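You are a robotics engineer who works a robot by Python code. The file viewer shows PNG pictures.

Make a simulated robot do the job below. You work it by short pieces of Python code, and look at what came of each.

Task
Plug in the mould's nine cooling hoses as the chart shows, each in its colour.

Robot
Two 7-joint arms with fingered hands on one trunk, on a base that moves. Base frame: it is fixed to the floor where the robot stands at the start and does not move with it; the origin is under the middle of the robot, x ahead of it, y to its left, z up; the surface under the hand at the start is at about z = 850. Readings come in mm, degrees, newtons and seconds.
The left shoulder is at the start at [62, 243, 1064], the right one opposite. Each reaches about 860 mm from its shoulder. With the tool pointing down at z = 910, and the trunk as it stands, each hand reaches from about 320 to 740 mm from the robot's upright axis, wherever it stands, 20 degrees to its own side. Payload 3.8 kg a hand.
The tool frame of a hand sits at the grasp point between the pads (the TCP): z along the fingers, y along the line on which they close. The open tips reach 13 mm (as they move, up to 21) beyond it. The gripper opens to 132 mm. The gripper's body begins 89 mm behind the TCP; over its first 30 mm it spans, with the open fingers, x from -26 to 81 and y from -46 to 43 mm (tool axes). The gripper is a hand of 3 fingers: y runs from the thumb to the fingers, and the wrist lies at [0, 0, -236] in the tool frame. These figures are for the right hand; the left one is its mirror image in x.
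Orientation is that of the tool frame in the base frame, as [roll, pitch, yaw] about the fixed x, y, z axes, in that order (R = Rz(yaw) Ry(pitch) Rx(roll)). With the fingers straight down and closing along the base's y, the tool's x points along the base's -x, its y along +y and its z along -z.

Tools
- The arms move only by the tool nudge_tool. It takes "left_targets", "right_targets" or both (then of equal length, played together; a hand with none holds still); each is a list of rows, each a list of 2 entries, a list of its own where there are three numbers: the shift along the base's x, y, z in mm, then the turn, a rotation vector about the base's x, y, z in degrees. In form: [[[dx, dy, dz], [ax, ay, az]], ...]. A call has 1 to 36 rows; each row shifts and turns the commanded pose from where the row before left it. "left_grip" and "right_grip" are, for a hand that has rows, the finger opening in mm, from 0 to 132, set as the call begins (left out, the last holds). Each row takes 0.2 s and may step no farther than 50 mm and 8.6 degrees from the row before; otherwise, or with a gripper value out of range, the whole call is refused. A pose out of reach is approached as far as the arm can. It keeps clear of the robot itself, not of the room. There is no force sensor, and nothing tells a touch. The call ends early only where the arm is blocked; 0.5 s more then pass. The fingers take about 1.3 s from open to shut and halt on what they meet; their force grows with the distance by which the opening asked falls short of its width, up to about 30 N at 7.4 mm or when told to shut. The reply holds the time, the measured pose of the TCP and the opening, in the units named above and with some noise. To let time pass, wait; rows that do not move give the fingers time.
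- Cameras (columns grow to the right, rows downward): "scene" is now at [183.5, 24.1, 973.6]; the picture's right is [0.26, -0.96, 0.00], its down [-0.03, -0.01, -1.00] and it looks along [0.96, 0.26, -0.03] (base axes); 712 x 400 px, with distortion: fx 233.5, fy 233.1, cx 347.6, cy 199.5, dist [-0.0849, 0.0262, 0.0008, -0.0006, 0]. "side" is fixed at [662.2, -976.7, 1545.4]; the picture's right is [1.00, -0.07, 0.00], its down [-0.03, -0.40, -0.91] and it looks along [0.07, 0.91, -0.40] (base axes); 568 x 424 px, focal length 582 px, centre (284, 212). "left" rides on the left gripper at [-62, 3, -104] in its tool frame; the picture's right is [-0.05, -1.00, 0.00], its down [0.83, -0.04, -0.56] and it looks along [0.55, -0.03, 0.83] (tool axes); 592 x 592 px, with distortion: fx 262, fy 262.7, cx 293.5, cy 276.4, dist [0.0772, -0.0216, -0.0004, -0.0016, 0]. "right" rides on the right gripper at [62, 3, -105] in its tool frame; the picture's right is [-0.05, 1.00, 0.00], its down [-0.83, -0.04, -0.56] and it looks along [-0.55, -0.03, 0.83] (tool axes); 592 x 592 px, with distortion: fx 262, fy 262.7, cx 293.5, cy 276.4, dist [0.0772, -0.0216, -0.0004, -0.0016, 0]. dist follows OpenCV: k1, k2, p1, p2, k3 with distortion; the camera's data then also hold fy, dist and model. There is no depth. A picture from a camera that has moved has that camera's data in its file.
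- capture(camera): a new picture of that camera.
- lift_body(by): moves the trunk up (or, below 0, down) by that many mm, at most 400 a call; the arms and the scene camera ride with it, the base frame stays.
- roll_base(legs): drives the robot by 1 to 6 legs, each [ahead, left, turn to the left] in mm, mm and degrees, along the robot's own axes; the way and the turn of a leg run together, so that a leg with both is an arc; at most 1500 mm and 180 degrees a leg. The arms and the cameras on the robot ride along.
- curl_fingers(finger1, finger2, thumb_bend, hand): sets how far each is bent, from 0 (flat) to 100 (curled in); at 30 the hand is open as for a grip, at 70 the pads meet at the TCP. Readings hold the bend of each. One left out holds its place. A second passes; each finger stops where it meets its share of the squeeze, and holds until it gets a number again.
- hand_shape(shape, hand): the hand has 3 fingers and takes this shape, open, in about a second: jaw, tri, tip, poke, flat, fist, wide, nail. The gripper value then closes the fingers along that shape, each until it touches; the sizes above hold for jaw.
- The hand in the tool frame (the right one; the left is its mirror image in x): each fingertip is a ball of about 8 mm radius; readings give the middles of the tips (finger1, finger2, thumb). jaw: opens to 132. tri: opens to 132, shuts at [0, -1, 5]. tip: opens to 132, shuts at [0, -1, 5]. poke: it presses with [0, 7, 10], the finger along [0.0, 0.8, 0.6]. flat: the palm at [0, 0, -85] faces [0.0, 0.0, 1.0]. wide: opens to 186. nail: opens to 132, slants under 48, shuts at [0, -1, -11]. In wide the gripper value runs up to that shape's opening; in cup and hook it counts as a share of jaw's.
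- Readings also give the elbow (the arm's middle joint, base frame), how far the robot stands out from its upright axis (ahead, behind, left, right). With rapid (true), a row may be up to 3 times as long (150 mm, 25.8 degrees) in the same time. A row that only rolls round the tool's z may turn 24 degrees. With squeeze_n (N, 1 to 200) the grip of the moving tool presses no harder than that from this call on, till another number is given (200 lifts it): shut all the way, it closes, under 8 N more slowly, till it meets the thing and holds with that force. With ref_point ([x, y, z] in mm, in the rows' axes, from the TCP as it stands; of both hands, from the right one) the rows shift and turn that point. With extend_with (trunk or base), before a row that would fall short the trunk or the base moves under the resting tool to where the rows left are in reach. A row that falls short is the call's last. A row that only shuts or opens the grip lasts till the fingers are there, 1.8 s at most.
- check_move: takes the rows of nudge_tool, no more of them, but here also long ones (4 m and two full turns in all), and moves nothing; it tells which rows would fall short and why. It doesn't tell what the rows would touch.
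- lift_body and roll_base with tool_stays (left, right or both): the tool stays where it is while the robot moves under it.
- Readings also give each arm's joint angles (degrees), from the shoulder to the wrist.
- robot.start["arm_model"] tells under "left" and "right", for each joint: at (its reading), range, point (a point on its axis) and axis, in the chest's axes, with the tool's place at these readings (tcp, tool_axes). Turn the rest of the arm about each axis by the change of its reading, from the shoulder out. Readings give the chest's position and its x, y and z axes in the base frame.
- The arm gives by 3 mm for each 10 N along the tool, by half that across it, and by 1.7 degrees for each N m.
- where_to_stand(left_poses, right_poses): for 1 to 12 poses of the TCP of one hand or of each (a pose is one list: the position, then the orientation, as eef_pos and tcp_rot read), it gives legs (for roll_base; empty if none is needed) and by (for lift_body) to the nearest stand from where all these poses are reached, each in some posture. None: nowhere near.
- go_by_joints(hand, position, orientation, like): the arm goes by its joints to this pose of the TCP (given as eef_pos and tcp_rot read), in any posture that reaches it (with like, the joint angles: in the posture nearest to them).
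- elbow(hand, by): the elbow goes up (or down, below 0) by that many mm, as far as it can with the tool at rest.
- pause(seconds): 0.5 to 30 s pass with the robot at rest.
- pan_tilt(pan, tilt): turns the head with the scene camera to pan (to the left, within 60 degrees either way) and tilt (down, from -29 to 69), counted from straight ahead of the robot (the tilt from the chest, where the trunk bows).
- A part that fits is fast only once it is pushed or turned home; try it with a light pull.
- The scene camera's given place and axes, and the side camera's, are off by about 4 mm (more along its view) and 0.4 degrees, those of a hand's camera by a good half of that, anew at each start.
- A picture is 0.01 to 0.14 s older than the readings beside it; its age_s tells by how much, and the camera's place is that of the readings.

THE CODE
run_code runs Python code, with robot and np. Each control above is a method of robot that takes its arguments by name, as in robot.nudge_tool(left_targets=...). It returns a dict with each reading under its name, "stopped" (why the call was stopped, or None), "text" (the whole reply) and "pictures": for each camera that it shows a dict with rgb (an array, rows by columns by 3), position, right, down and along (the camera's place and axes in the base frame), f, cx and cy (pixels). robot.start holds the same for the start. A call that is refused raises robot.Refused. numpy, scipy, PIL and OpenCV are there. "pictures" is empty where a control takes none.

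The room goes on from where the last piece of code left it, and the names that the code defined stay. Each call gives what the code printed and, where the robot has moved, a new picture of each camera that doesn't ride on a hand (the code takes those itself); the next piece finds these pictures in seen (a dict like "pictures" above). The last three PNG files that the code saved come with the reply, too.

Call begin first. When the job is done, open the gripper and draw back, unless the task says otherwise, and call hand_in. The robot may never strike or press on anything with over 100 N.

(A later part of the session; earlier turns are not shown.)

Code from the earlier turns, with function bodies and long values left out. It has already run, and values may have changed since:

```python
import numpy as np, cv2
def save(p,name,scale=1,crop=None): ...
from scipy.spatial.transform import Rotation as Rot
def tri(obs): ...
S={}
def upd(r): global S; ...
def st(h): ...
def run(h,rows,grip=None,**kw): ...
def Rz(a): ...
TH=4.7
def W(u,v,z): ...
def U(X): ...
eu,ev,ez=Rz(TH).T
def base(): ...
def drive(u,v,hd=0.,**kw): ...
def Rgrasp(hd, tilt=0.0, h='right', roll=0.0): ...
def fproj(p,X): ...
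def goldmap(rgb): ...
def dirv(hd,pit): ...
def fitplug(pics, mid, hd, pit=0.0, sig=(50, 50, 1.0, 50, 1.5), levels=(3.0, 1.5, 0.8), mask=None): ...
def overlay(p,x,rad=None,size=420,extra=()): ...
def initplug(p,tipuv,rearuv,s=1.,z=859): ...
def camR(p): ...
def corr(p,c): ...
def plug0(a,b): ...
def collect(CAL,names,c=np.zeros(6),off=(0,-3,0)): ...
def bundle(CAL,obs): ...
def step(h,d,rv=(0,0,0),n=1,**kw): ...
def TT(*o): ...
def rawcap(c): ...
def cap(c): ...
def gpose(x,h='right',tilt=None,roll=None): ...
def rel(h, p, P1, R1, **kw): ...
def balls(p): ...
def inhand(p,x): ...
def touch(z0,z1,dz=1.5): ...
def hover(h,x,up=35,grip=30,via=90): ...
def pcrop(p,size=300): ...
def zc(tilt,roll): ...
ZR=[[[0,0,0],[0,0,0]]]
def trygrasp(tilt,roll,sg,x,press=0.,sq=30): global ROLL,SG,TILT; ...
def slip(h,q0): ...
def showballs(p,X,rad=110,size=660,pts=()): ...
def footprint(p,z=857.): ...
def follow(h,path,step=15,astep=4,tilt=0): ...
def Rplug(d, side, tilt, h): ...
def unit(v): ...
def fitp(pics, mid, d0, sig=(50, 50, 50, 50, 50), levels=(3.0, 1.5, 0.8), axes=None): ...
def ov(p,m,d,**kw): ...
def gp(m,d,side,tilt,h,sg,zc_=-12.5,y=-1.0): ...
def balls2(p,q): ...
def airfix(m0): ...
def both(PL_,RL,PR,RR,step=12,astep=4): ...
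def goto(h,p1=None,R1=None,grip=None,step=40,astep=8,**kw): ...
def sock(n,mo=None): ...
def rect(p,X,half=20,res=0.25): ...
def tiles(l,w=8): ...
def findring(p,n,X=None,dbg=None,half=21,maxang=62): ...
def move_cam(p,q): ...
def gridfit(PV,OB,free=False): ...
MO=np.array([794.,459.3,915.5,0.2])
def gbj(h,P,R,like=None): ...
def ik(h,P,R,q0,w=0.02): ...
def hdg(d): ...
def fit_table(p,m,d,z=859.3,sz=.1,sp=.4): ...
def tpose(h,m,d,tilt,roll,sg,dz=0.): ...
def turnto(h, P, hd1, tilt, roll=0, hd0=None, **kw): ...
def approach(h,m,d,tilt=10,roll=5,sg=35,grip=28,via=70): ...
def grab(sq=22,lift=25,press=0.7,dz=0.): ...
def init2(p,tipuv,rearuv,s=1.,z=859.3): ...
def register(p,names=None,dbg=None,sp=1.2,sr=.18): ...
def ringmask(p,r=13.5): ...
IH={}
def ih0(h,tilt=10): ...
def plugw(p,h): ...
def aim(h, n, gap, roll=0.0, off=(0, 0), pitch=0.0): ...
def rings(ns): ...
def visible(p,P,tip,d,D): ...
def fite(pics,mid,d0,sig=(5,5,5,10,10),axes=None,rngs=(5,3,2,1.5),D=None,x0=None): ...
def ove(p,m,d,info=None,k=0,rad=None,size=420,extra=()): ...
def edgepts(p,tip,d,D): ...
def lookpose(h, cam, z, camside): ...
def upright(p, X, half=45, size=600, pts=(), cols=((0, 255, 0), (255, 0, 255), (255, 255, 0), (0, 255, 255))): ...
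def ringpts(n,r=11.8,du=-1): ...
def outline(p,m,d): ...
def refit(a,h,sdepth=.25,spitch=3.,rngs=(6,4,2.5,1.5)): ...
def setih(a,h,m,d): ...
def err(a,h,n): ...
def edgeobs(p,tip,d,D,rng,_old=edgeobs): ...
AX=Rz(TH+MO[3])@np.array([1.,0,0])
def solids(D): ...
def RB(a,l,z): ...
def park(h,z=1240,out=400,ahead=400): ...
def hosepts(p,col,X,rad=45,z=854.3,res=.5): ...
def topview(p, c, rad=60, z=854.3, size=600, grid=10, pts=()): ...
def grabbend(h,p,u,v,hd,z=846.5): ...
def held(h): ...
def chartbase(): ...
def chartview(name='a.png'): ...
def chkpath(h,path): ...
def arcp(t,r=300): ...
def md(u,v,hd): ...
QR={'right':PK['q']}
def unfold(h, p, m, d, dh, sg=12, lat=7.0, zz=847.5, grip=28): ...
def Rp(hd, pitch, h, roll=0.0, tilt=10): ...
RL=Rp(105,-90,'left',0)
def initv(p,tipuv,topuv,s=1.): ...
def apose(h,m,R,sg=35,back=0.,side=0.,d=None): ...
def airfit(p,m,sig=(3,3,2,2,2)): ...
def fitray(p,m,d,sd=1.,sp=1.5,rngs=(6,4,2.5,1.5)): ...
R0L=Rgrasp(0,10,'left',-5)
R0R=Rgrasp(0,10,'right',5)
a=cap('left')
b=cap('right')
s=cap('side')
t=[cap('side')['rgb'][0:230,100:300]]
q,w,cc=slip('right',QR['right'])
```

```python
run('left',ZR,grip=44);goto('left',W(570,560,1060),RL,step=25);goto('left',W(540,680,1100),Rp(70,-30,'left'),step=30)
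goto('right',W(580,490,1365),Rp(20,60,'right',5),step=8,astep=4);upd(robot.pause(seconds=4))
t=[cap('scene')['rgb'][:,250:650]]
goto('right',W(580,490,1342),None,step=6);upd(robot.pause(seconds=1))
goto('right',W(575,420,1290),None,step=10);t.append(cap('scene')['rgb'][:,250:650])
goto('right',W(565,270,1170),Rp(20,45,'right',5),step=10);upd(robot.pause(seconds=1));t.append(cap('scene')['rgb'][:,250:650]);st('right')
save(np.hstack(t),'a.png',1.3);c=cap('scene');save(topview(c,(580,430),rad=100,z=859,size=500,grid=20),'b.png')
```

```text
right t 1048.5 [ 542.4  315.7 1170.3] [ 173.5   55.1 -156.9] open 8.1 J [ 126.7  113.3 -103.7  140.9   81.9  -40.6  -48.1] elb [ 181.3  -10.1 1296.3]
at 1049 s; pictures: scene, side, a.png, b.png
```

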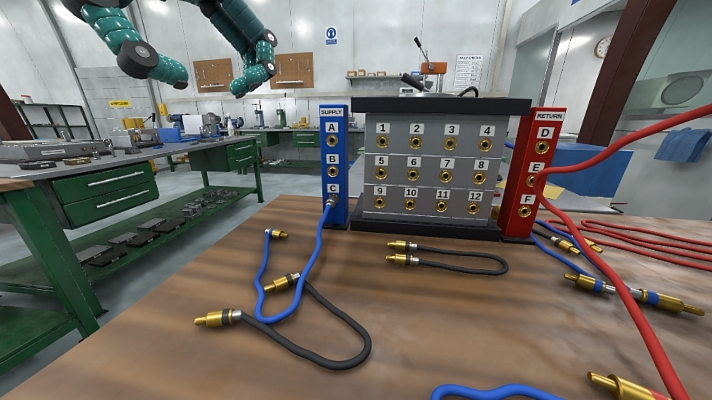

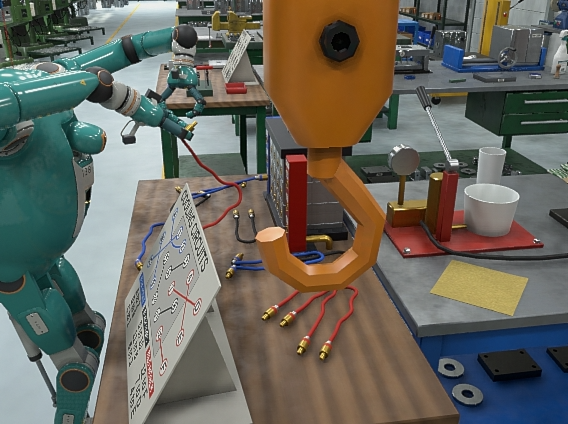

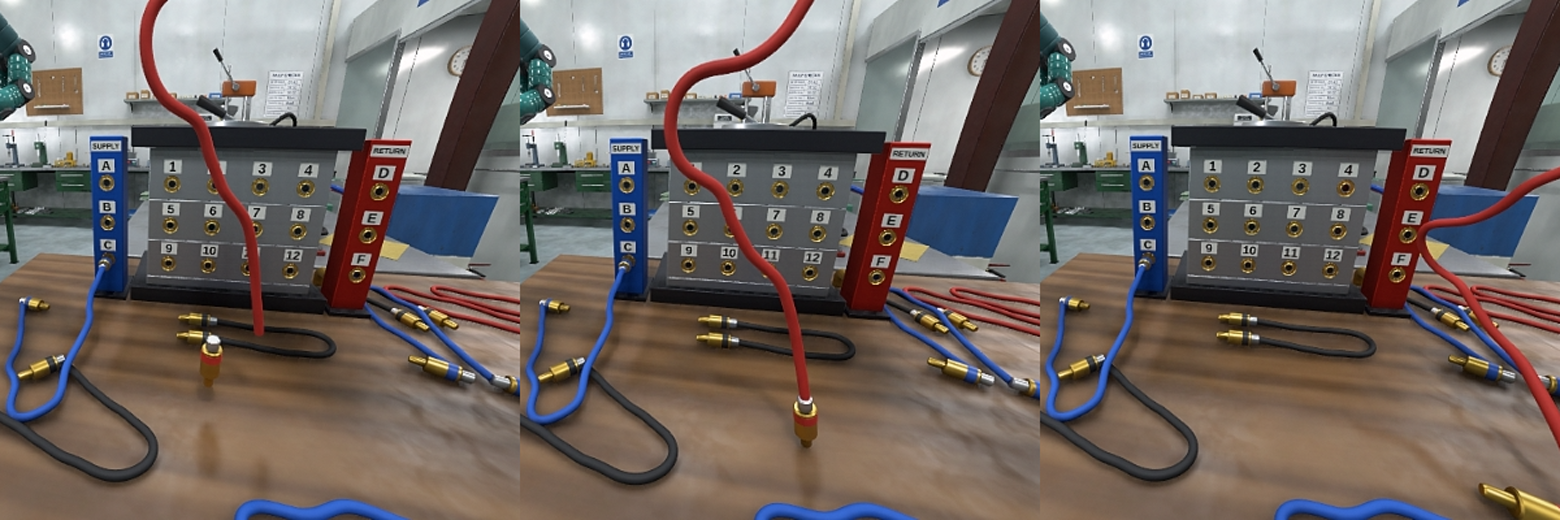

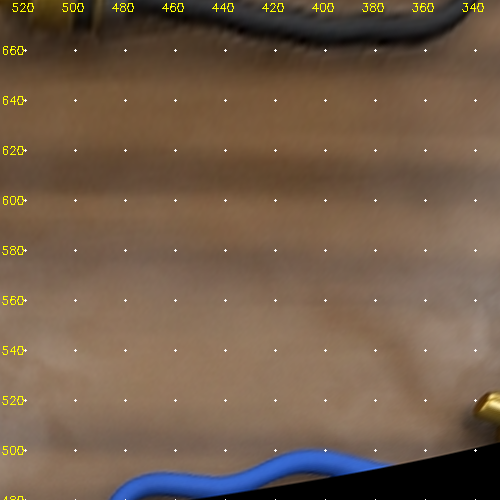

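```python
goto('right',W(570,330,1300),Rp(20,55,'right',5),step=10,astep=4)
goto('right',W(580,400,1380),Rp(25,70,'right',5),step=7,astep=4)
goto('right',W(590,520,1500),Rp(30,75,'right',5),step=7,astep=4);st('right')
drive(150,520,0) if False else None
goto('left',W(555,650,1035),RL,step=25);st('left')
upd(robot.pause(seconds=25));t=[]
for i in range(5):
    p=cap('left');t.append(p['rgb'][60:330,200:400]);upd(robot.pause(seconds=0.5))
save(np.hstack(t),'a.png',1.5);save(p,'b.png',1.3);q,w,cc=slip('right',QR['right']);print('slip',w,cc,S['right_opening'])
```

```text
right t 1062.0 [ 543.2  566.3 1498.2] [ 161.4   84.8 -159.1] open 8.1 J [150.3  71.3 -88.4 112.6  72.6 -42.3 -17.9] elb [ 289.3  135.2 1449.8]
left t 1064.2 [ 500.2  693.3 1034.5] [179.1  80.  108.5] open 41.0 J [ 28.9  74.2 -32.6 117.3 149.3 -32.5   9.4] elb [ 171.3 1075.4 1098.1]
slip [ 1.44 -0.27] 0.7653776900329227 8.1
at 1092 s; pictures: scene, side, a.png, b.png
```

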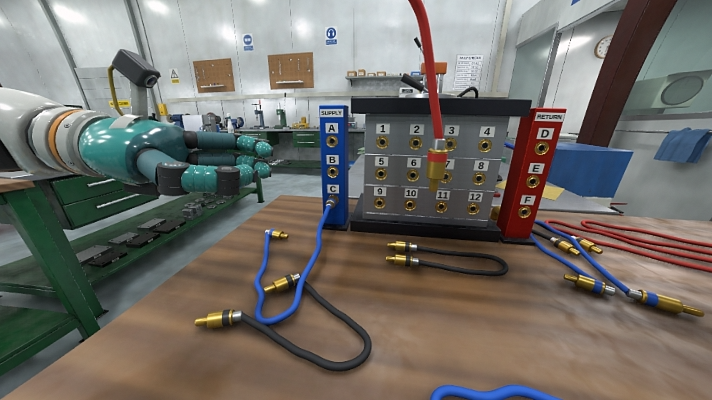

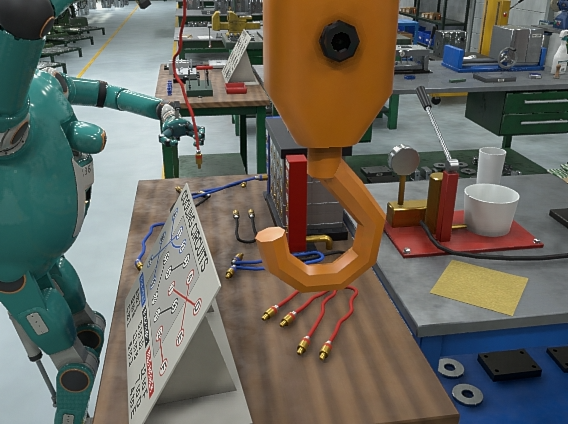

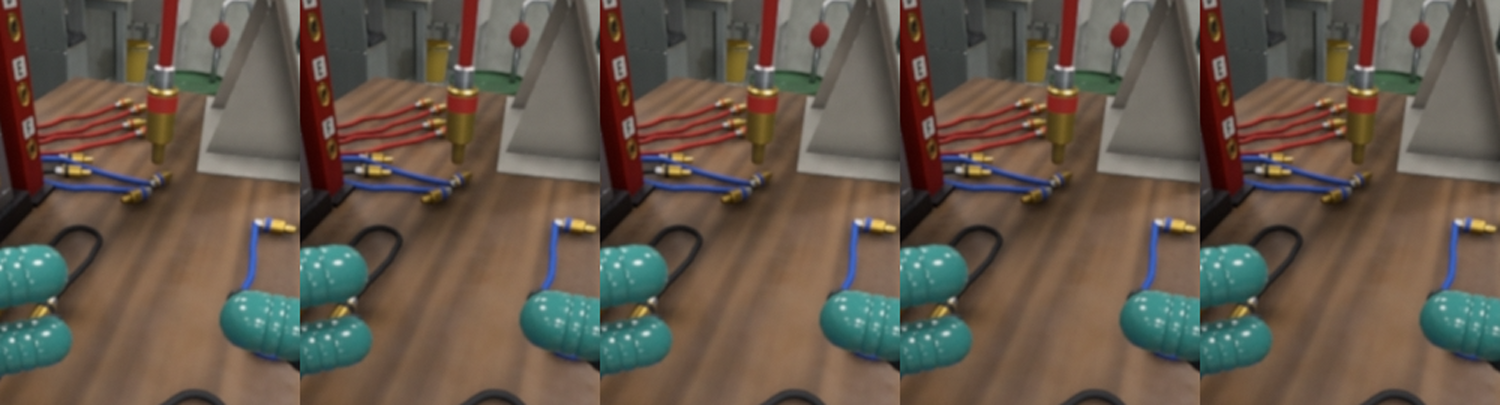

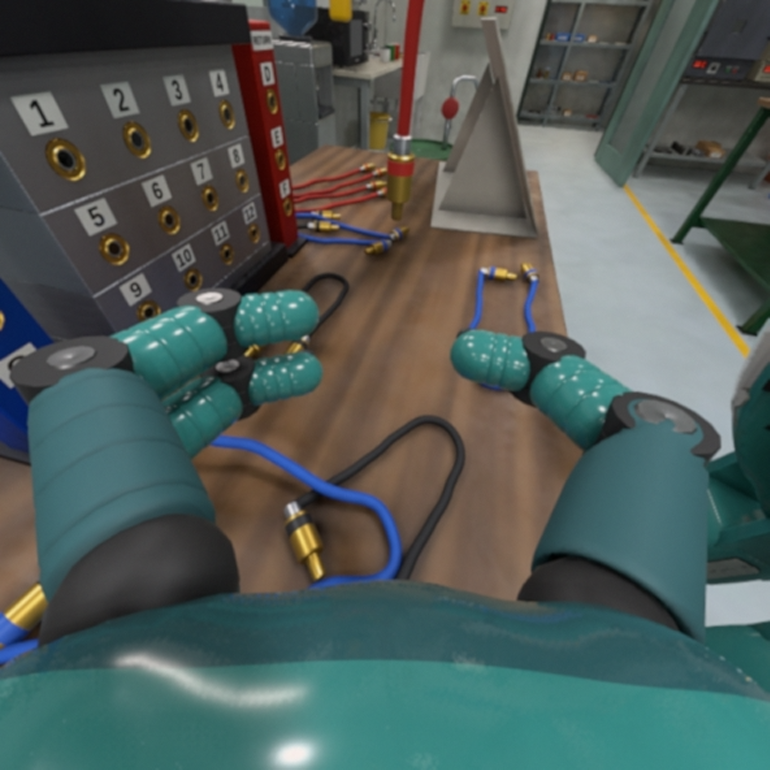

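```python
def avgcap(h,n=3):
    ps=[cap(h) for i in range(n)];p=dict(ps[-1]);p.pop('grad',None)
    p['rgb']=np.mean([a['rgb'] for a in ps],0).round().astype(np.uint8)
    for k in ('position','tp','rp'): p[k]=np.mean([a[k] for a in ps],0)
    Rm=Rot.from_matrix([camR(a) for a in ps]).mean().as_matrix();p['right'],p['down'],p['along']=Rm.T
    p['tR']=Rot.from_matrix([a['tR'] for a in ps]).mean().as_matrix();p['tips']=np.mean([a['tips'] for a in ps],0);return p
print(np.abs(camR(p)-np.stack([p['right'],p['down'],p['along']],1)).max())
def rayaxes(p,m): w=unit(m-p['position']);r=unit(p['right']-w*(p['right']@w));return np.stack([r,np.cross(w,r),w],1)
def Rair(h,hd,d=None): return Rplug(-ez if d is None else d,Rz(TH+hd)@np.array([1.,0,0]),10,h)
def orbit(h,m,hd,p,dhs=(0,-28,28,0),backs=(70,45,45,30)):
    pics=[];t=[];d=-ez;ob=[]
    for dh,back in zip(dhs,backs):
        R=Rair(h,hd+dh);rel(h,p,apose(h,m,R,back=back),R,step=20,astep=6,grip=40);p=avgcap(h)
        m1,d1,e=fitp([p],m,d,sig=(10,10,.3,3,3),axes=rayaxes(p,m));m2,d2,i=fite([p],m1,d1,sig=(3,3,.3,3,3),axes=rayaxes(p,m));t.append(ove(p,m2,d2,size=300))
        ok=e<.7 and np.linalg.norm(m2-m)<14 and i['n']>40;print(dh,back,U(m2).round(1),np.degrees(U(d2)[:2]).round(1),round(e,2),i['rms'],i['n'],ok)
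        if not ok: return None,None,p,t
        pics.append(p);ob.append((p['position'],unit(m2-p['position'])))
        A=sum(np.eye(3)-np.outer(w,w) for o,w in ob)+np.eye(3)*.004;b=sum((np.eye(3)-np.outer(w,w))@o for o,w in ob)+m2*.004;m=np.linalg.solve(A,b)
    print('rays',U(m).round(1));m,d,i=fite(pics,m,d,sig=(5,5,5,6,6),rngs=(4,3,2,1.5));print('all',U(m).round(1),np.degrees(U(d)[:2]).round(1),i['rms'],i['n'])
    t+=[ove(a,m,d,size=300) for a in pics];return m,d,p,t
c=cap('scene');m=tri([c,p],[(436,172),(401/1.3,183/1.3)]) if False else None
```

```text
4.440892098500626e-16
at 1092 s; pictures: none, as the robot has not moved
```

```python
m,r_=tri([(c,436,171),(p,400/1.3,183/1.3)]);print(U(m),r_)
m,d,p,t=orbit('left',m,105,p);save(tiles(t,4),'a.png',1.2);st('left')
```

```text
[ 586.47  488.64 1033.25] [0.7, 0.7]
0 70 [ 587.4  486.5 1036.6] [0.7 1.3] 0.36 0.47 74 True
-28 45 [ 586.2  486.3 1036.5] [0.2 1.1] 0.36 0.39 81 True
28 45 [ 587.9  488.3 1038.4] [-0.  -0.5] 0.45 0.39 71 True
0 30 [ 587.1  487.9 1038.5] [0.8 0.1] 0.44 0.46 69 True
rays [ 587.   489.  1038.6]
all [ 586.9  489.4 1039.4] [ 0.7 -0. ] 0.57 287
left t 1099.2 [ 539.1  553.1 1040.5] [-179.1   79.8  110.4] open 40.6 J [ 56.   60.2 -57.8 117.1 119.6 -13.   41.8] elb [ 292.7 1017.4 1097. ]
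at 1099 s; pictures: scene, side, a.png
```

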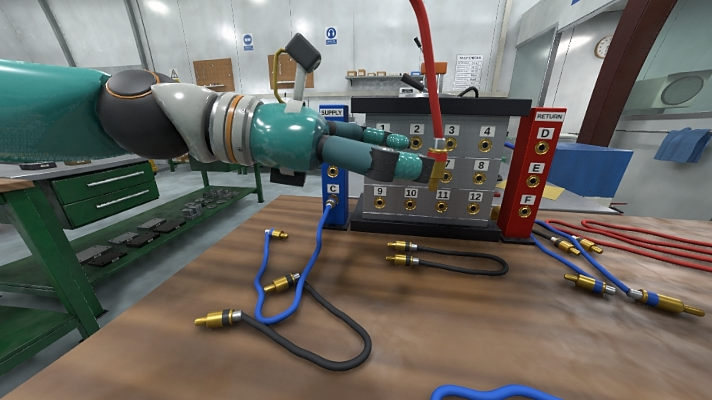

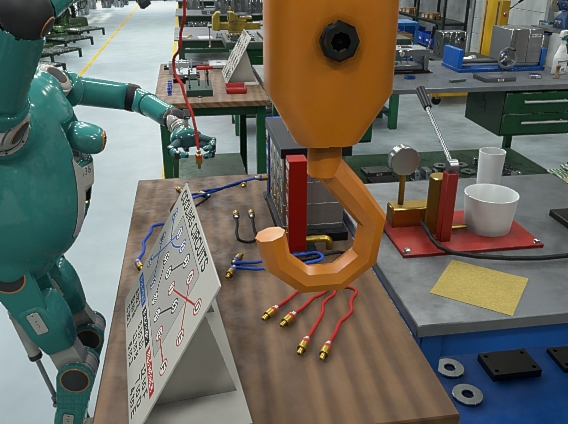

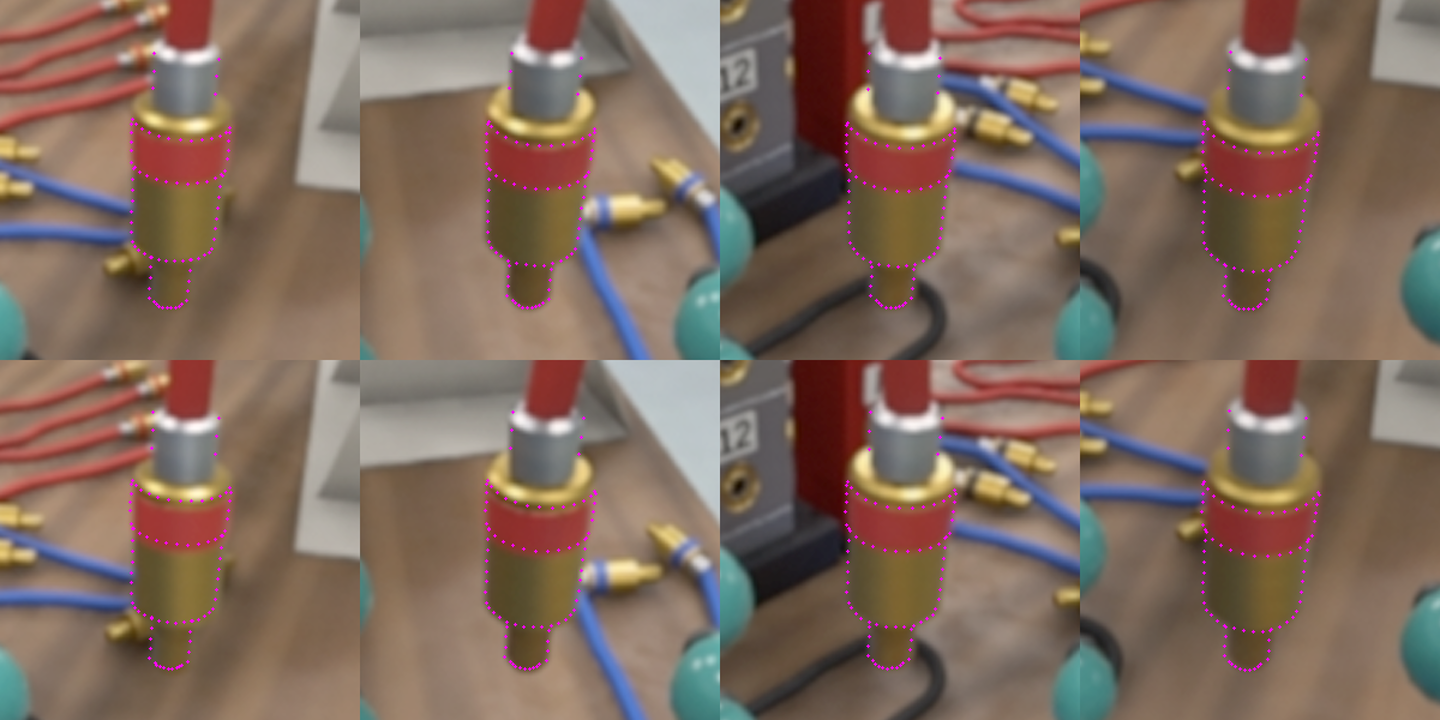

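```python
def airgrab(h,m,d,hd,p,back=1.2):
    R=Rair(h,hd,d);P=apose(h,m,R,back=back,d=d);rel(h,p,P,R,step=10,grip=30)
    for it in range(3):
        p=avgcap(h,4);p['tp']=(p['tp']+p['rp'])/2;e=p['tR'].T@(P-p['tp']);print('pose err',e.round(1))
        if abs(e[2])<.6 and np.abs(e).max()<1.2: break
        rel(h,p,P,R)
    m2,d2,i=fitray(p,m,d,sd=.2);print('seen',(p['tR'].T@(m2-p['tp'])).round(1),(p['tR'].T@d2).round(3),i['n']);t=[pcrop(p,330)]
    if np.linalg.norm(m2-m)>4: print('plug is not where expected');return t
    run(h,ZR,grip=0,squeeze_n=12);upd(robot.pause(seconds=1.5));t.append(pcrop(cap(h),330));print(S[h+'_opening'],S[h+'_fingertips'])
    run(h,ZR,grip=0,squeeze_n=22);upd(robot.pause(seconds=1));q=cap(h);QR[h]=q;t.append(pcrop(q,330));print(S[h+'_opening'],S[h+'_fingertips'])
    upd(robot.pause(seconds=5));q,w,cc=slip(h,QR[h]);print('creep',w,cc,S[h+'_opening']);t.append(pcrop(q,330));ih0(h);return t
t=airgrab('left',m,d,105,p);save(np.hstack(t),'a.png',1.3)
```

```text
pose err [ 0.4  0.2 -0.1]
seen [ 4.2 -1.4 -7.9] [ 0.99 -0.01  0.16] 77
10.2 [[-11.8, 12.2, -10.3], [11.6, 12.2, -11.3], [-0.4, -16.0, -11.8]]
8.6 [[-12.9, 10.8, -10.3], [11.6, 12.2, -11.3], [-0.4, -16.0, -11.8]]
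creep [ 0.05 -0.01] 0.9987676808187197 8.6
at 1111 s; pictures: scene, side, a.png
```

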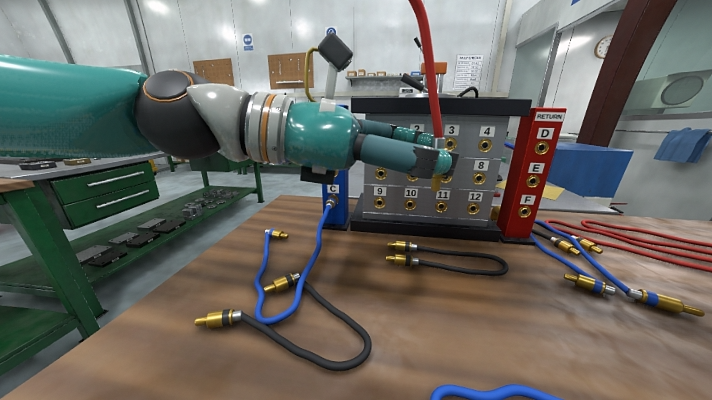

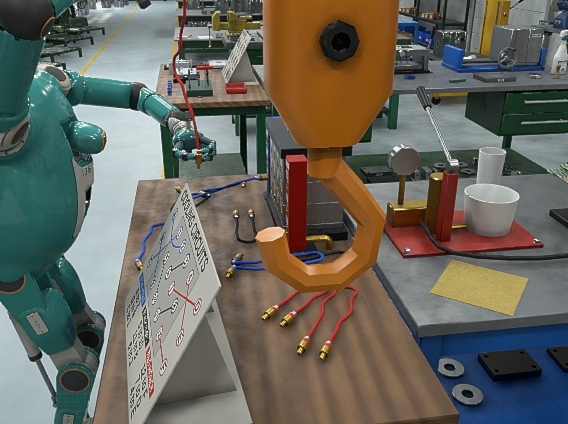

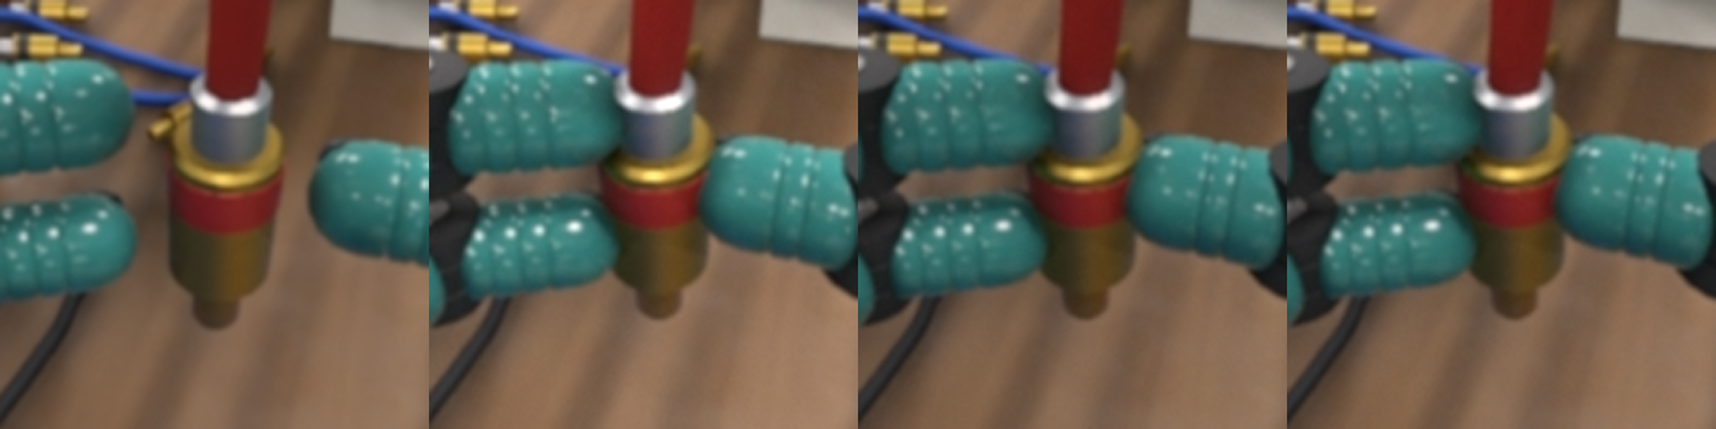

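```python
def slips(*hs):
    for h in hs or ('left','right'): q,w,cc=slip(h,QR[h]);print('  ',h,'slip',w.round(1),round(cc,2),S[h+'_opening'],end='')
    print()
goto('right',W(595,400,1440),Rp(20,60,'right',5),step=12,astep=4)
goto('right',W(600,260,1310),Rp(10,35,'right',5),step=12,astep=4);slips();t=[cap('scene')['rgb']]
print(both(W(587,520,1120),None,W(610,210,1200),Rp(0,15,'right',5),step=12));slips();t.append(cap('scene')['rgb']);save(np.vstack(t),'a.png',1.2)
```

```text
left slip [0.3 0. ] 1.0 8.6   right slip [ 0.3 -0.9] 0.9 8.1
True
   left slip [0.3 0. ] 0.99 8.6   right slip [ 0.7 -0.8] 0.82 8.1
at 1120 s; pictures: scene, side, a.png
```

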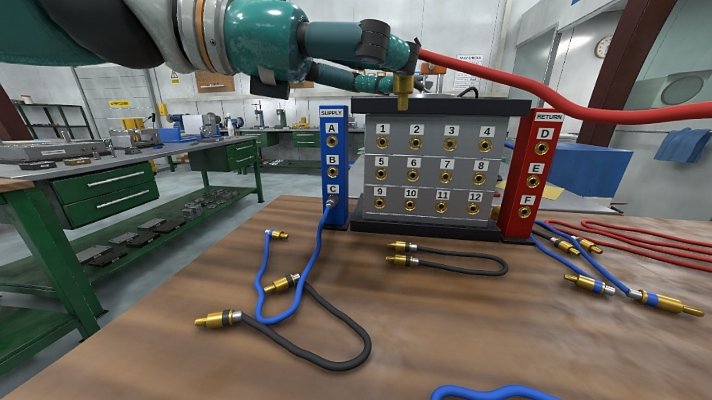

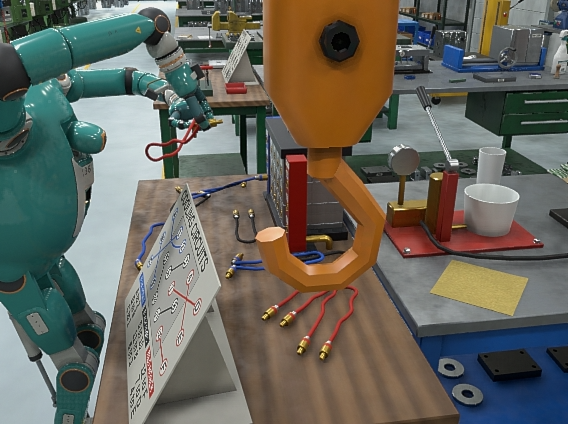

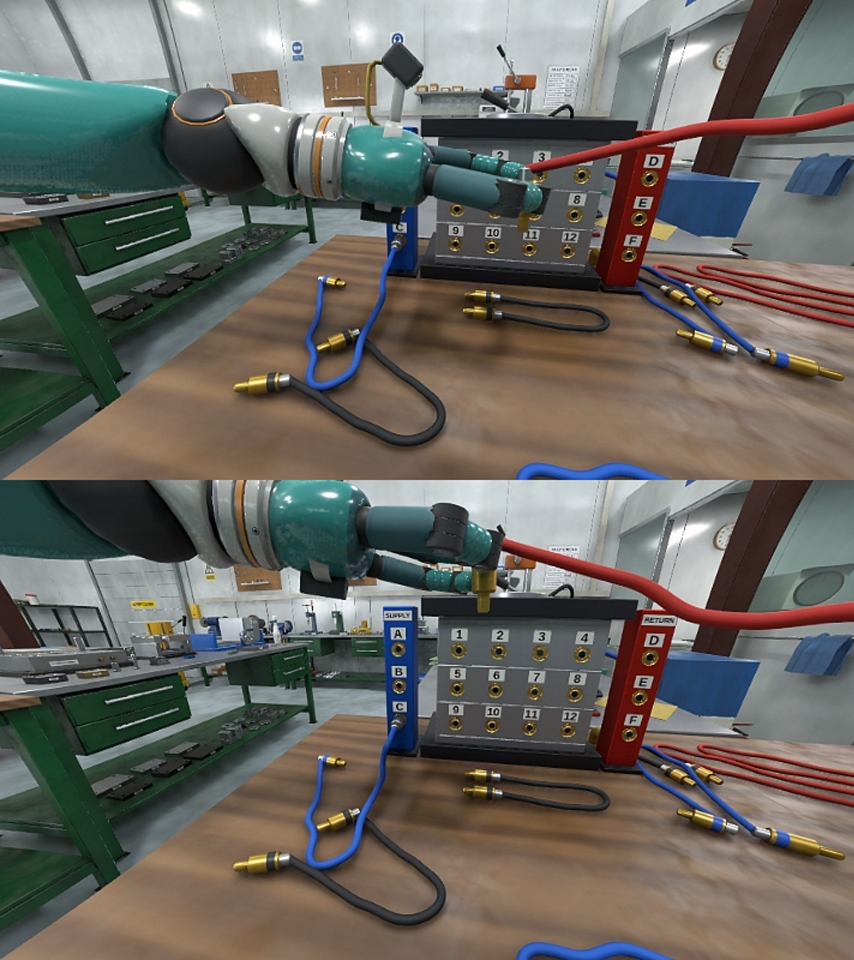

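```python
print(both(W(595,510,1130),Rp(75,-45,'left'),W(610,220,1190),R0R,step=12,astep=4));slips()
print(both(W(600,490,1150),R0L,W(610,270,1170),R0R,step=12,astep=4));slips();st('left');st('right')
s=cap('side');save(s,'a.png',3,(100,20,330,260))
```

```text
True
   left slip [-0.   0.1] 0.91 8.5   right slip [ 0.1 -1. ] 0.95 8.1
True
   left slip [-0.7  0.3] 0.89 8.1   right slip [-0.2 -1. ] 0.9 8.1
left t 1127.8 [ 559.1  538.1 1150.7] [174.9 -10.    5.3] open 8.1 J [112.4  35.6 -69.   85.8 100.9 -92.7 -13.6] elb [ 401.   827.  1320.8]
right t 1127.8 [ 588.1  317.5 1169.3] [ 174.7    9.7 -176.1] open 8.1 J [ 130.8   76.8 -106.5   98.5  119.5  -79.3  -48. ] elb [ 321.2   94.9 1384.7]
at 1128 s; pictures: scene, side, a.png
```

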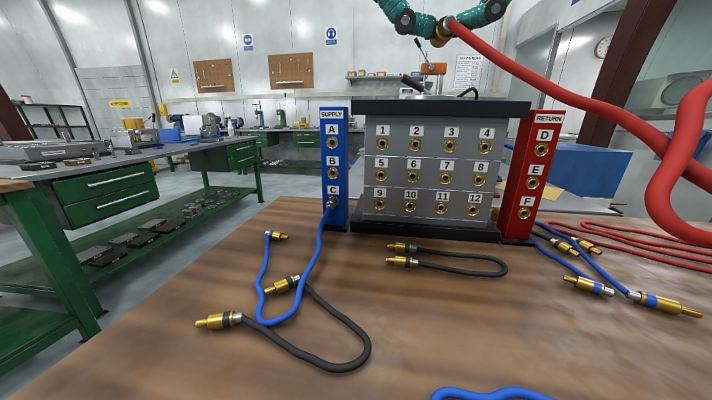

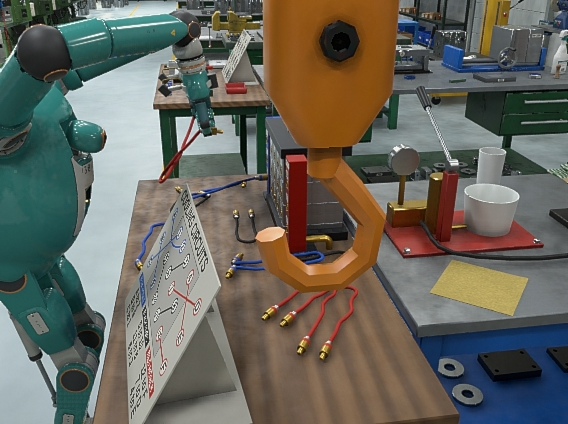

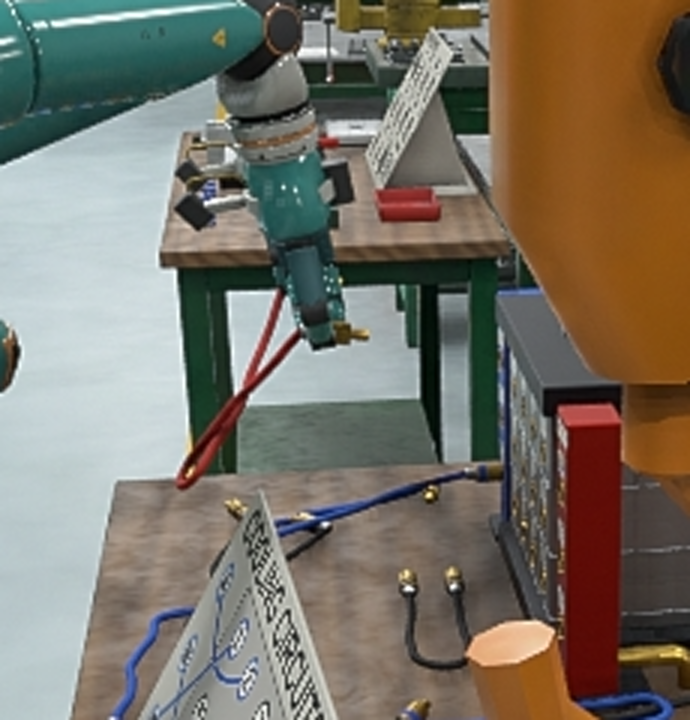

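```python
drive(160,350,0,tool_stays='both');slips()
ih0('left');ih0('right')
def look(h,n,upd_ih=True,sp=3.,navg=2,names=None):
    a=register(avgcap(h,navg),names=names);m,d,i=refit(a,h,spitch=sp)
    m0,d0=plugw(a,h);ok=i['n']>25 and np.linalg.norm(m-m0)<5 and len(a['reg'][0])>=1
    if upd_ih and ok: setih(a,h,m,d)
    e=U(m+30*d-sock(n));an=np.degrees(U(d)[1:]);an[0]-=MO[3]
    print(f"{h[0]} {n}: e={e.round(1)} ang={an.round(1)} rings={a['reg'][0]} {a['reg'][1][:3].round(1)} fit n={i['n']} rms={i['rms']} t={i['tags']['t']} sh={i['tags']['sh']} ih={(a['tR'].T@(m+30*d-a['tp'])).round(1)}",'' if ok else 'BAD')
    return a,m,d,e,ok
def tile(a,m,d,n,size=330): return ove(a,m,d,size=size,extra=[ringpts(n,4.3,0)[::3]],rad=62)
P,R=aim('right','F',70,roll=5)
print(both(W(690,480,1010),R0L,P+[0,0,60],R,step=20));slips()
goto('right',*aim('right','F',25,roll=5),step=15);a,m,d,e,ok=look('right','F');save(tile(a,m,d,'F',500),'a.png');save(a,'b.png',1.3);st('right');st('left')
```

```text
base (array([160.09, 352.17]), -0.20000000000000018) [472.0, 280.0, 484.0, 419.0]
   left slip [-0.8  0.4] 0.89 8.0   right slip [-0.3 -0.9] 0.9 8.1
True
   left slip [-1.1  0.5] 0.8 8.0   right slip [-0.1  0. ] 0.95 8.1
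r F: e=[-23.2  -3.5   2. ] ang=[-3.   1.3] rings=['E', 'F', '11'] [-0.2  0.2 -0.7] fit n=46 rms=0.79 t=6 sh=2 ih=[-35.1  -3.4  -5.6] 
right t 1137.0 [712.4 333.4 906.6] [ 174.6   10.1 -176.1] open 8.1 J [ 105.3   35.6 -109.3   72.2  109.5  -53.2  -38. ] elb [ 493.2  104.7 1256.5]
left t 1137.0 [ 647.1  533.6 1011.9] [174.9  -9.9   5.3] open 8.0 J [ 93.3  52.9 -73.3  91.7  90.9 -80.9 -30.7] elb [ 403.6  775.6 1238.9]
at 1137 s; pictures: scene, side, a.png, b.png
```

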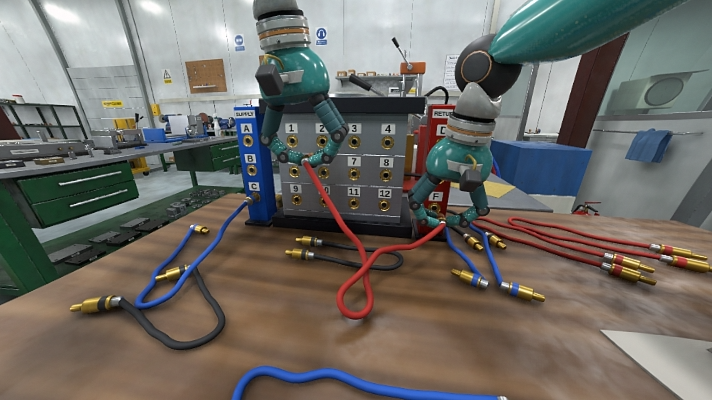

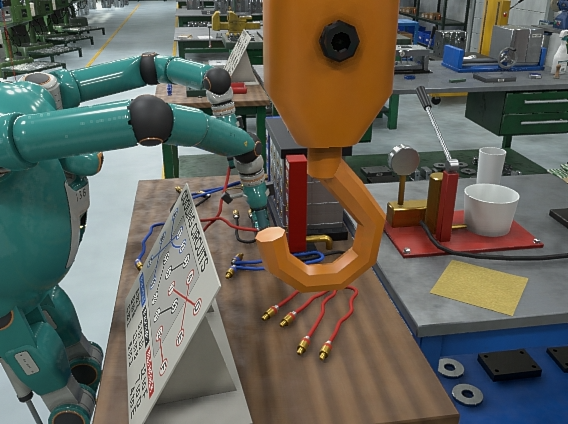

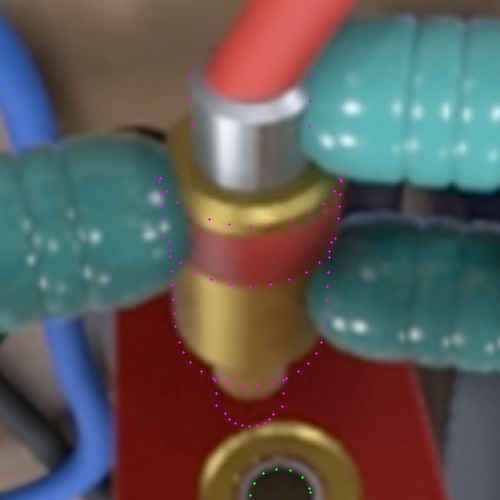

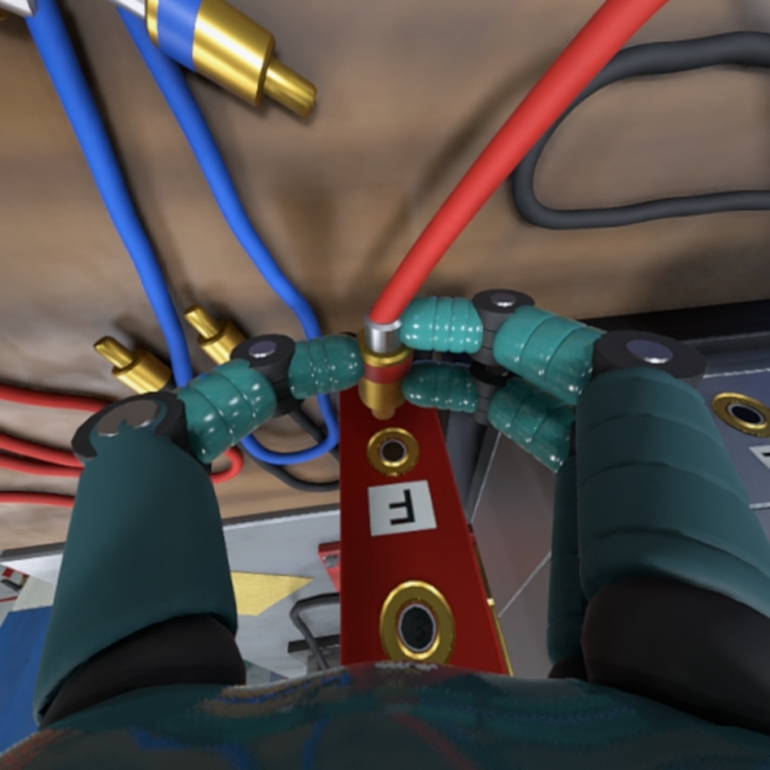

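```python
ih0('right');a=ringmask(register(avgcap('right',3)));a.pop('grad',None)
t=[]
m0,d0=plugw(a,'right');w=unit(m0-a['position'])
for dw in (0,2,4,6):
    m1,d1,e1=fitp([a],m0+dw*w,d0,sig=(5,5,.1,8,8),axes=rayaxes(a,m0));m,d,i=fite([a],m1,d1,sig=(3,3,.1,8,8),axes=rayaxes(a,m0),rngs=(3,2,1.5))
    print(dw,'mid',(a['tR'].T@(m-a['tp'])).round(1),'tip',(a['tR'].T@(m+30*d-a['tp'])).round(1),'pitch',np.degrees(np.arcsin((a['tR'].T@d)[2])).round(1),round(e1,2),i['rms'],i['tags'],'e',U(m+30*d-sock('F')).round(1))
    t.append(ove(a,m,d,size=420,rad=50))
save(np.hstack(t),'a.png')
```

```text
0 mid [-4.9 -1.7 -9.6] tip [-33.9  -3.1  -2.1] pitch 14.6 0.22 0.48 {'t': 8, 'n': 2, 'sh': 8, 'b': 2, 'r0': 7, 'r1': 8} e [-24.   -3.5  -1.6]
2 mid [-6.2 -1.7 -8.1] tip [-35.3  -3.   -0.8] pitch 14.1 0.2 0.51 {'t': 9, 'n': 3, 'sh': 9, 'b': 1, 'r0': 6, 'r1': 9} e [-22.4  -3.3  -2.6]
4 mid [-7.5 -1.7 -6.5] tip [-36.6  -2.8   0.6] pitch 13.8 0.19 0.51 {'t': 8, 'n': 2, 'sh': 6, 'b': 1, 'r0': 7, 'r1': 9} e [-20.9  -3.   -3.7]
6 mid [-8.7 -1.8 -5. ] tip [-37.9  -2.9   1.9] pitch 13.4 0.18 0.54 {'t': 8, 'n': 2, 'sh': 6, 'b': 2, 'r0': 7, 'r1': 9} e [-19.3  -3.   -4.8]
at 1137 s; pictures: a.png
```

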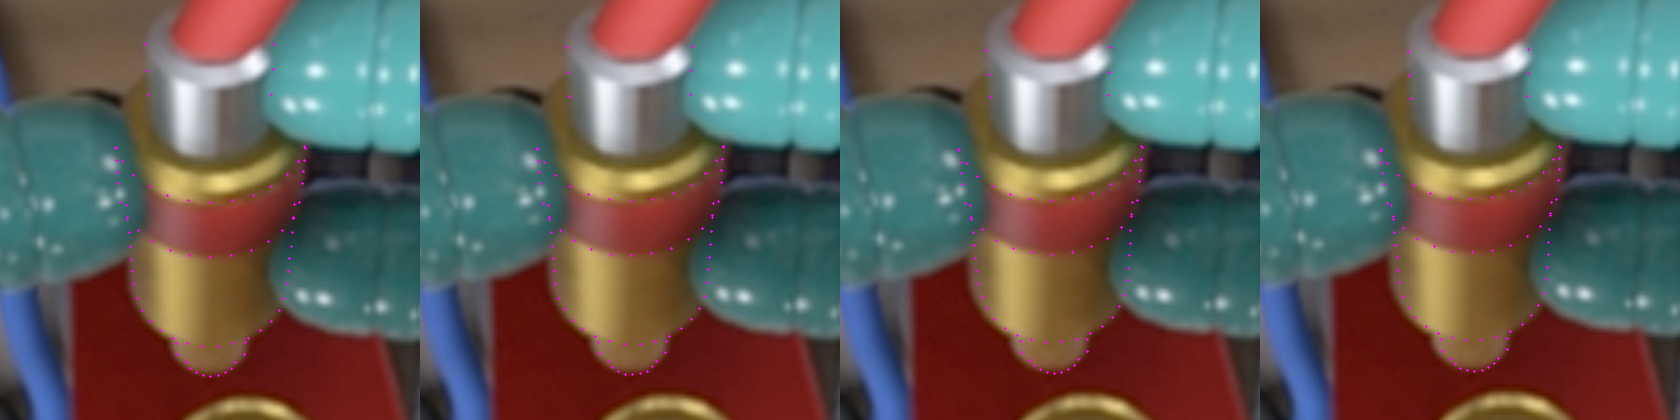

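```python
QI={}
def calib(h,dw=0.,navg=3):
    a=ringmask(register(avgcap(h,navg)));m0,d0=plugw(a,h);w=unit(m0-a['position']);A=rayaxes(a,m0)
    m1,d1,e1=fitp([a],m0+dw*w,d0,sig=(5,5,.1,8,8),axes=A);m,d,i=fite([a],m1,d1,sig=(3,3,.1,8,8),axes=A,rngs=(3,2,1.5))
    setih(a,h,m,d);QI[h]=a;print('calib',h,'mid',IH[h][0].round(1),'pitch',np.degrees(np.arcsin(IH[h][1][2])).round(1),'yaw',np.degrees(IH[h][1][1]).round(1),round(e1,2),i['rms'],i['tags'])
    return ove(a,m,d,size=330,rad=50)
def track(h,a):
    q=QI[h];m,d=plugw(q,h);u0,v0=np.round(fproj(q,m-6*d+7*unit(np.cross(d,np.cross(q['position']-m,d))))).astype(int)
    g=lambda p:np.sqrt(p['rgb'][v0-15:v0+15,u0-11:u0+12].astype(np.float32)[...,1]+4)
    w=np.eye(2,3,dtype=np.float32)
    try: cc,w=cv2.findTransformECC(g(q),g(a),w,cv2.MOTION_TRANSLATION,(3,60,1e-4),None,3)
    except Exception: cc=0;w[:,2]=0
    return w[:,2],cc
def meas(h,n,navg=2,quiet=False):
    a=register(avgcap(h,navg));m,d=plugw(a,h);w,cc=track(h,a)
    e=U(m+30*d-sock(n));an=np.degrees(U(d)[1:]);an[0]-=MO[3]
    if not quiet: print(f"  {n}: e={e.round(1)} ang={an.round(1)} rings={','.join(a['reg'][0])} sh={a['reg'][1][:3].round(1)} slip={w.round(1)} cc={cc:.2f} op={S[h+'_opening']}")
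    a['slip']=w;return a,e,an
def servo(h,n,gap,roll,off=(0,0),tol=.5,pitch=0.,it=5):
    P,R=aim(h,n,gap,roll,off,pitch)
    for k in range(it):
        a,e,an=meas(h,n)
        if not a['reg'][0]: print('no rings');return a,e,False
        if np.hypot(e[1]-off[0],e[2]-off[1])<tol and abs(e[0]+gap)<1.5 and abs(an[0])<1 and abs(an[1]-pitch)<1: return a,e,True
        rel(h,a,P,R,step=8)
    a,e,an=meas(h,n);return a,e,np.hypot(e[1]-off[0],e[2]-off[1])<1.6*tol
def mtile(a,h,n,size=330): return ove(a,*plugw(a,h),size=size,extra=[ringpts(n,4.3,0)[::3]],rad=58)
ih0('right');t=[calib('right',1.5)]
a,e,ok=servo('right','F',12,5,tol=1);t.append(mtile(a,'right','F'))
a,e,ok=servo('right','F',2,5);t.append(mtile(a,'right','F'));print(ok);save(np.hstack(t),'a.png',1.4)
```

```text
calib right mid [-5.8 -1.6 -8.4] pitch 14.3 yaw -2.4 0.2 0.56 {'t': 8, 'n': 2, 'sh': 7, 'b': 2, 'r0': 6, 'r1': 8}
  F: e=[-22.8  -3.2  -2.4] ang=[-2.  -4.3] rings=E,F,11 sh=[-0.4 -0.7 -0.6] slip=[-0.  0.] cc=1.00 op=8.1
  F: e=[-11.7   0.8   1. ] ang=[0.2 0.1] rings=E,F,11 sh=[-0.2 -0.5  0.4] slip=[ 1.8 -0. ] cc=0.88 op=8.1
  F: e=[-11.7   0.2   0.1] ang=[0.2 0.1] rings=E,F,11 sh=[ 0.1 -0.6  0.7] slip=[ 1.2 -0.1] cc=0.88 op=8.1
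  F: e=[-11.7   0.2   0.1] ang=[0.2 0.1] rings=E,F,11 sh=[ 0.1 -0.6  0.7] slip=[ 1.2 -0.1] cc=0.88 op=8.1
  F: e=[-2.3 -0.2 -1.2] ang=[-0.4 -0. ] rings=E,F sh=[-0.3 -0.3 -0.3] slip=[1.8 0.1] cc=0.87 op=8.1
  F: e=[-1.9 -0.6  0.5] ang=[-0.  -0.1] rings=E sh=[-0.1 -0.2 -1. ] slip=[ 1.7 -0. ] cc=0.88 op=8.1
  F: e=[-1.8 -0.1  0.9] ang=[ 0.  -0.1] rings=E sh=[ 0.1 -0.5  0.3] slip=[1.6 0. ] cc=0.88 op=8.1
  F: e=[-2.8  0.9 -0.1] ang=[0.  0.4] rings=E,F sh=[ 0.6  0.4 -0.3] slip=[ 1.7 -0. ] cc=0.88 op=8.1
  F: e=[-2.2  0.5 -0.5] ang=[-0.1 -0.1] rings=E,F sh=[-0.4 -0.6  0.3] slip=[1.2 0. ] cc=0.88 op=8.1
True
at 1141 s; pictures: scene, side, a.png
```

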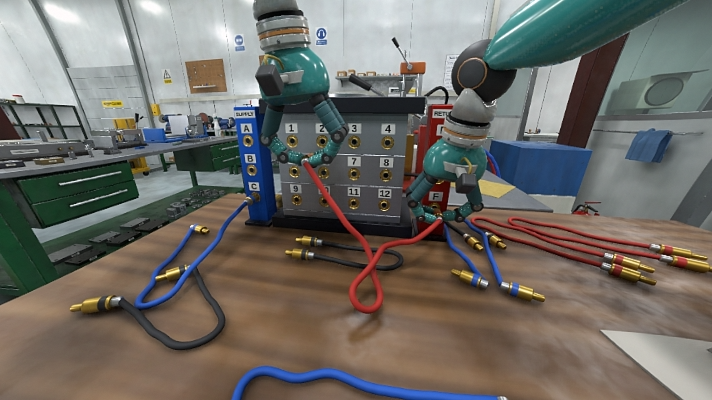

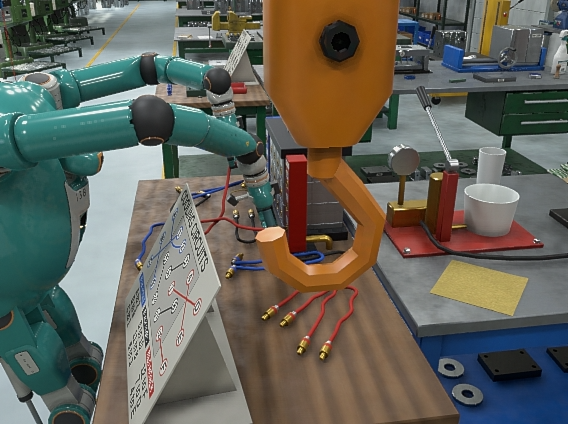

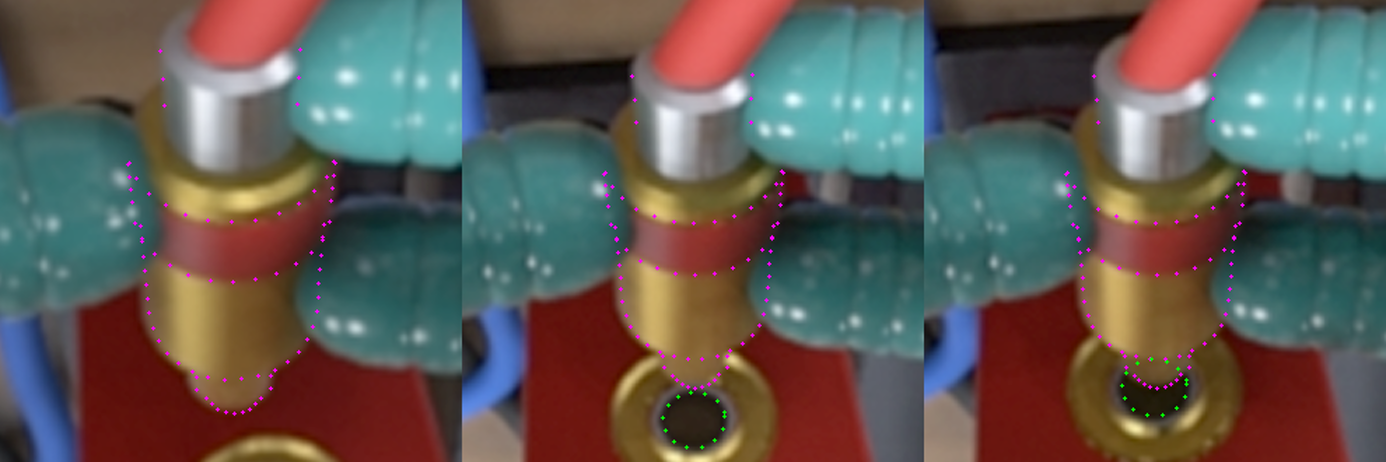

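```python
def push(h,n,dist,lat=(0,0),nrows=None):
    step(h,AX*dist+ev*lat[0]+ez*lat[1],n=nrows or max(1,int(np.ceil(abs(dist)/3))));return meas(h,n)
print(AX)
a,e,an=push('right','F',8,(-e[1],-e[2]));save(mtile(a,'right','F',460),'a.png')
```

```text
[1.   0.09 0.  ]
  F: e=[ 4.7 -0.1  0.7] ang=[ 0.1 -0. ] rings=E sh=[ 0.1 -0.2  0.6] slip=[ 2.9 -0.4] cc=0.85 op=8.1
at 1142 s; pictures: scene, side, a.png
```

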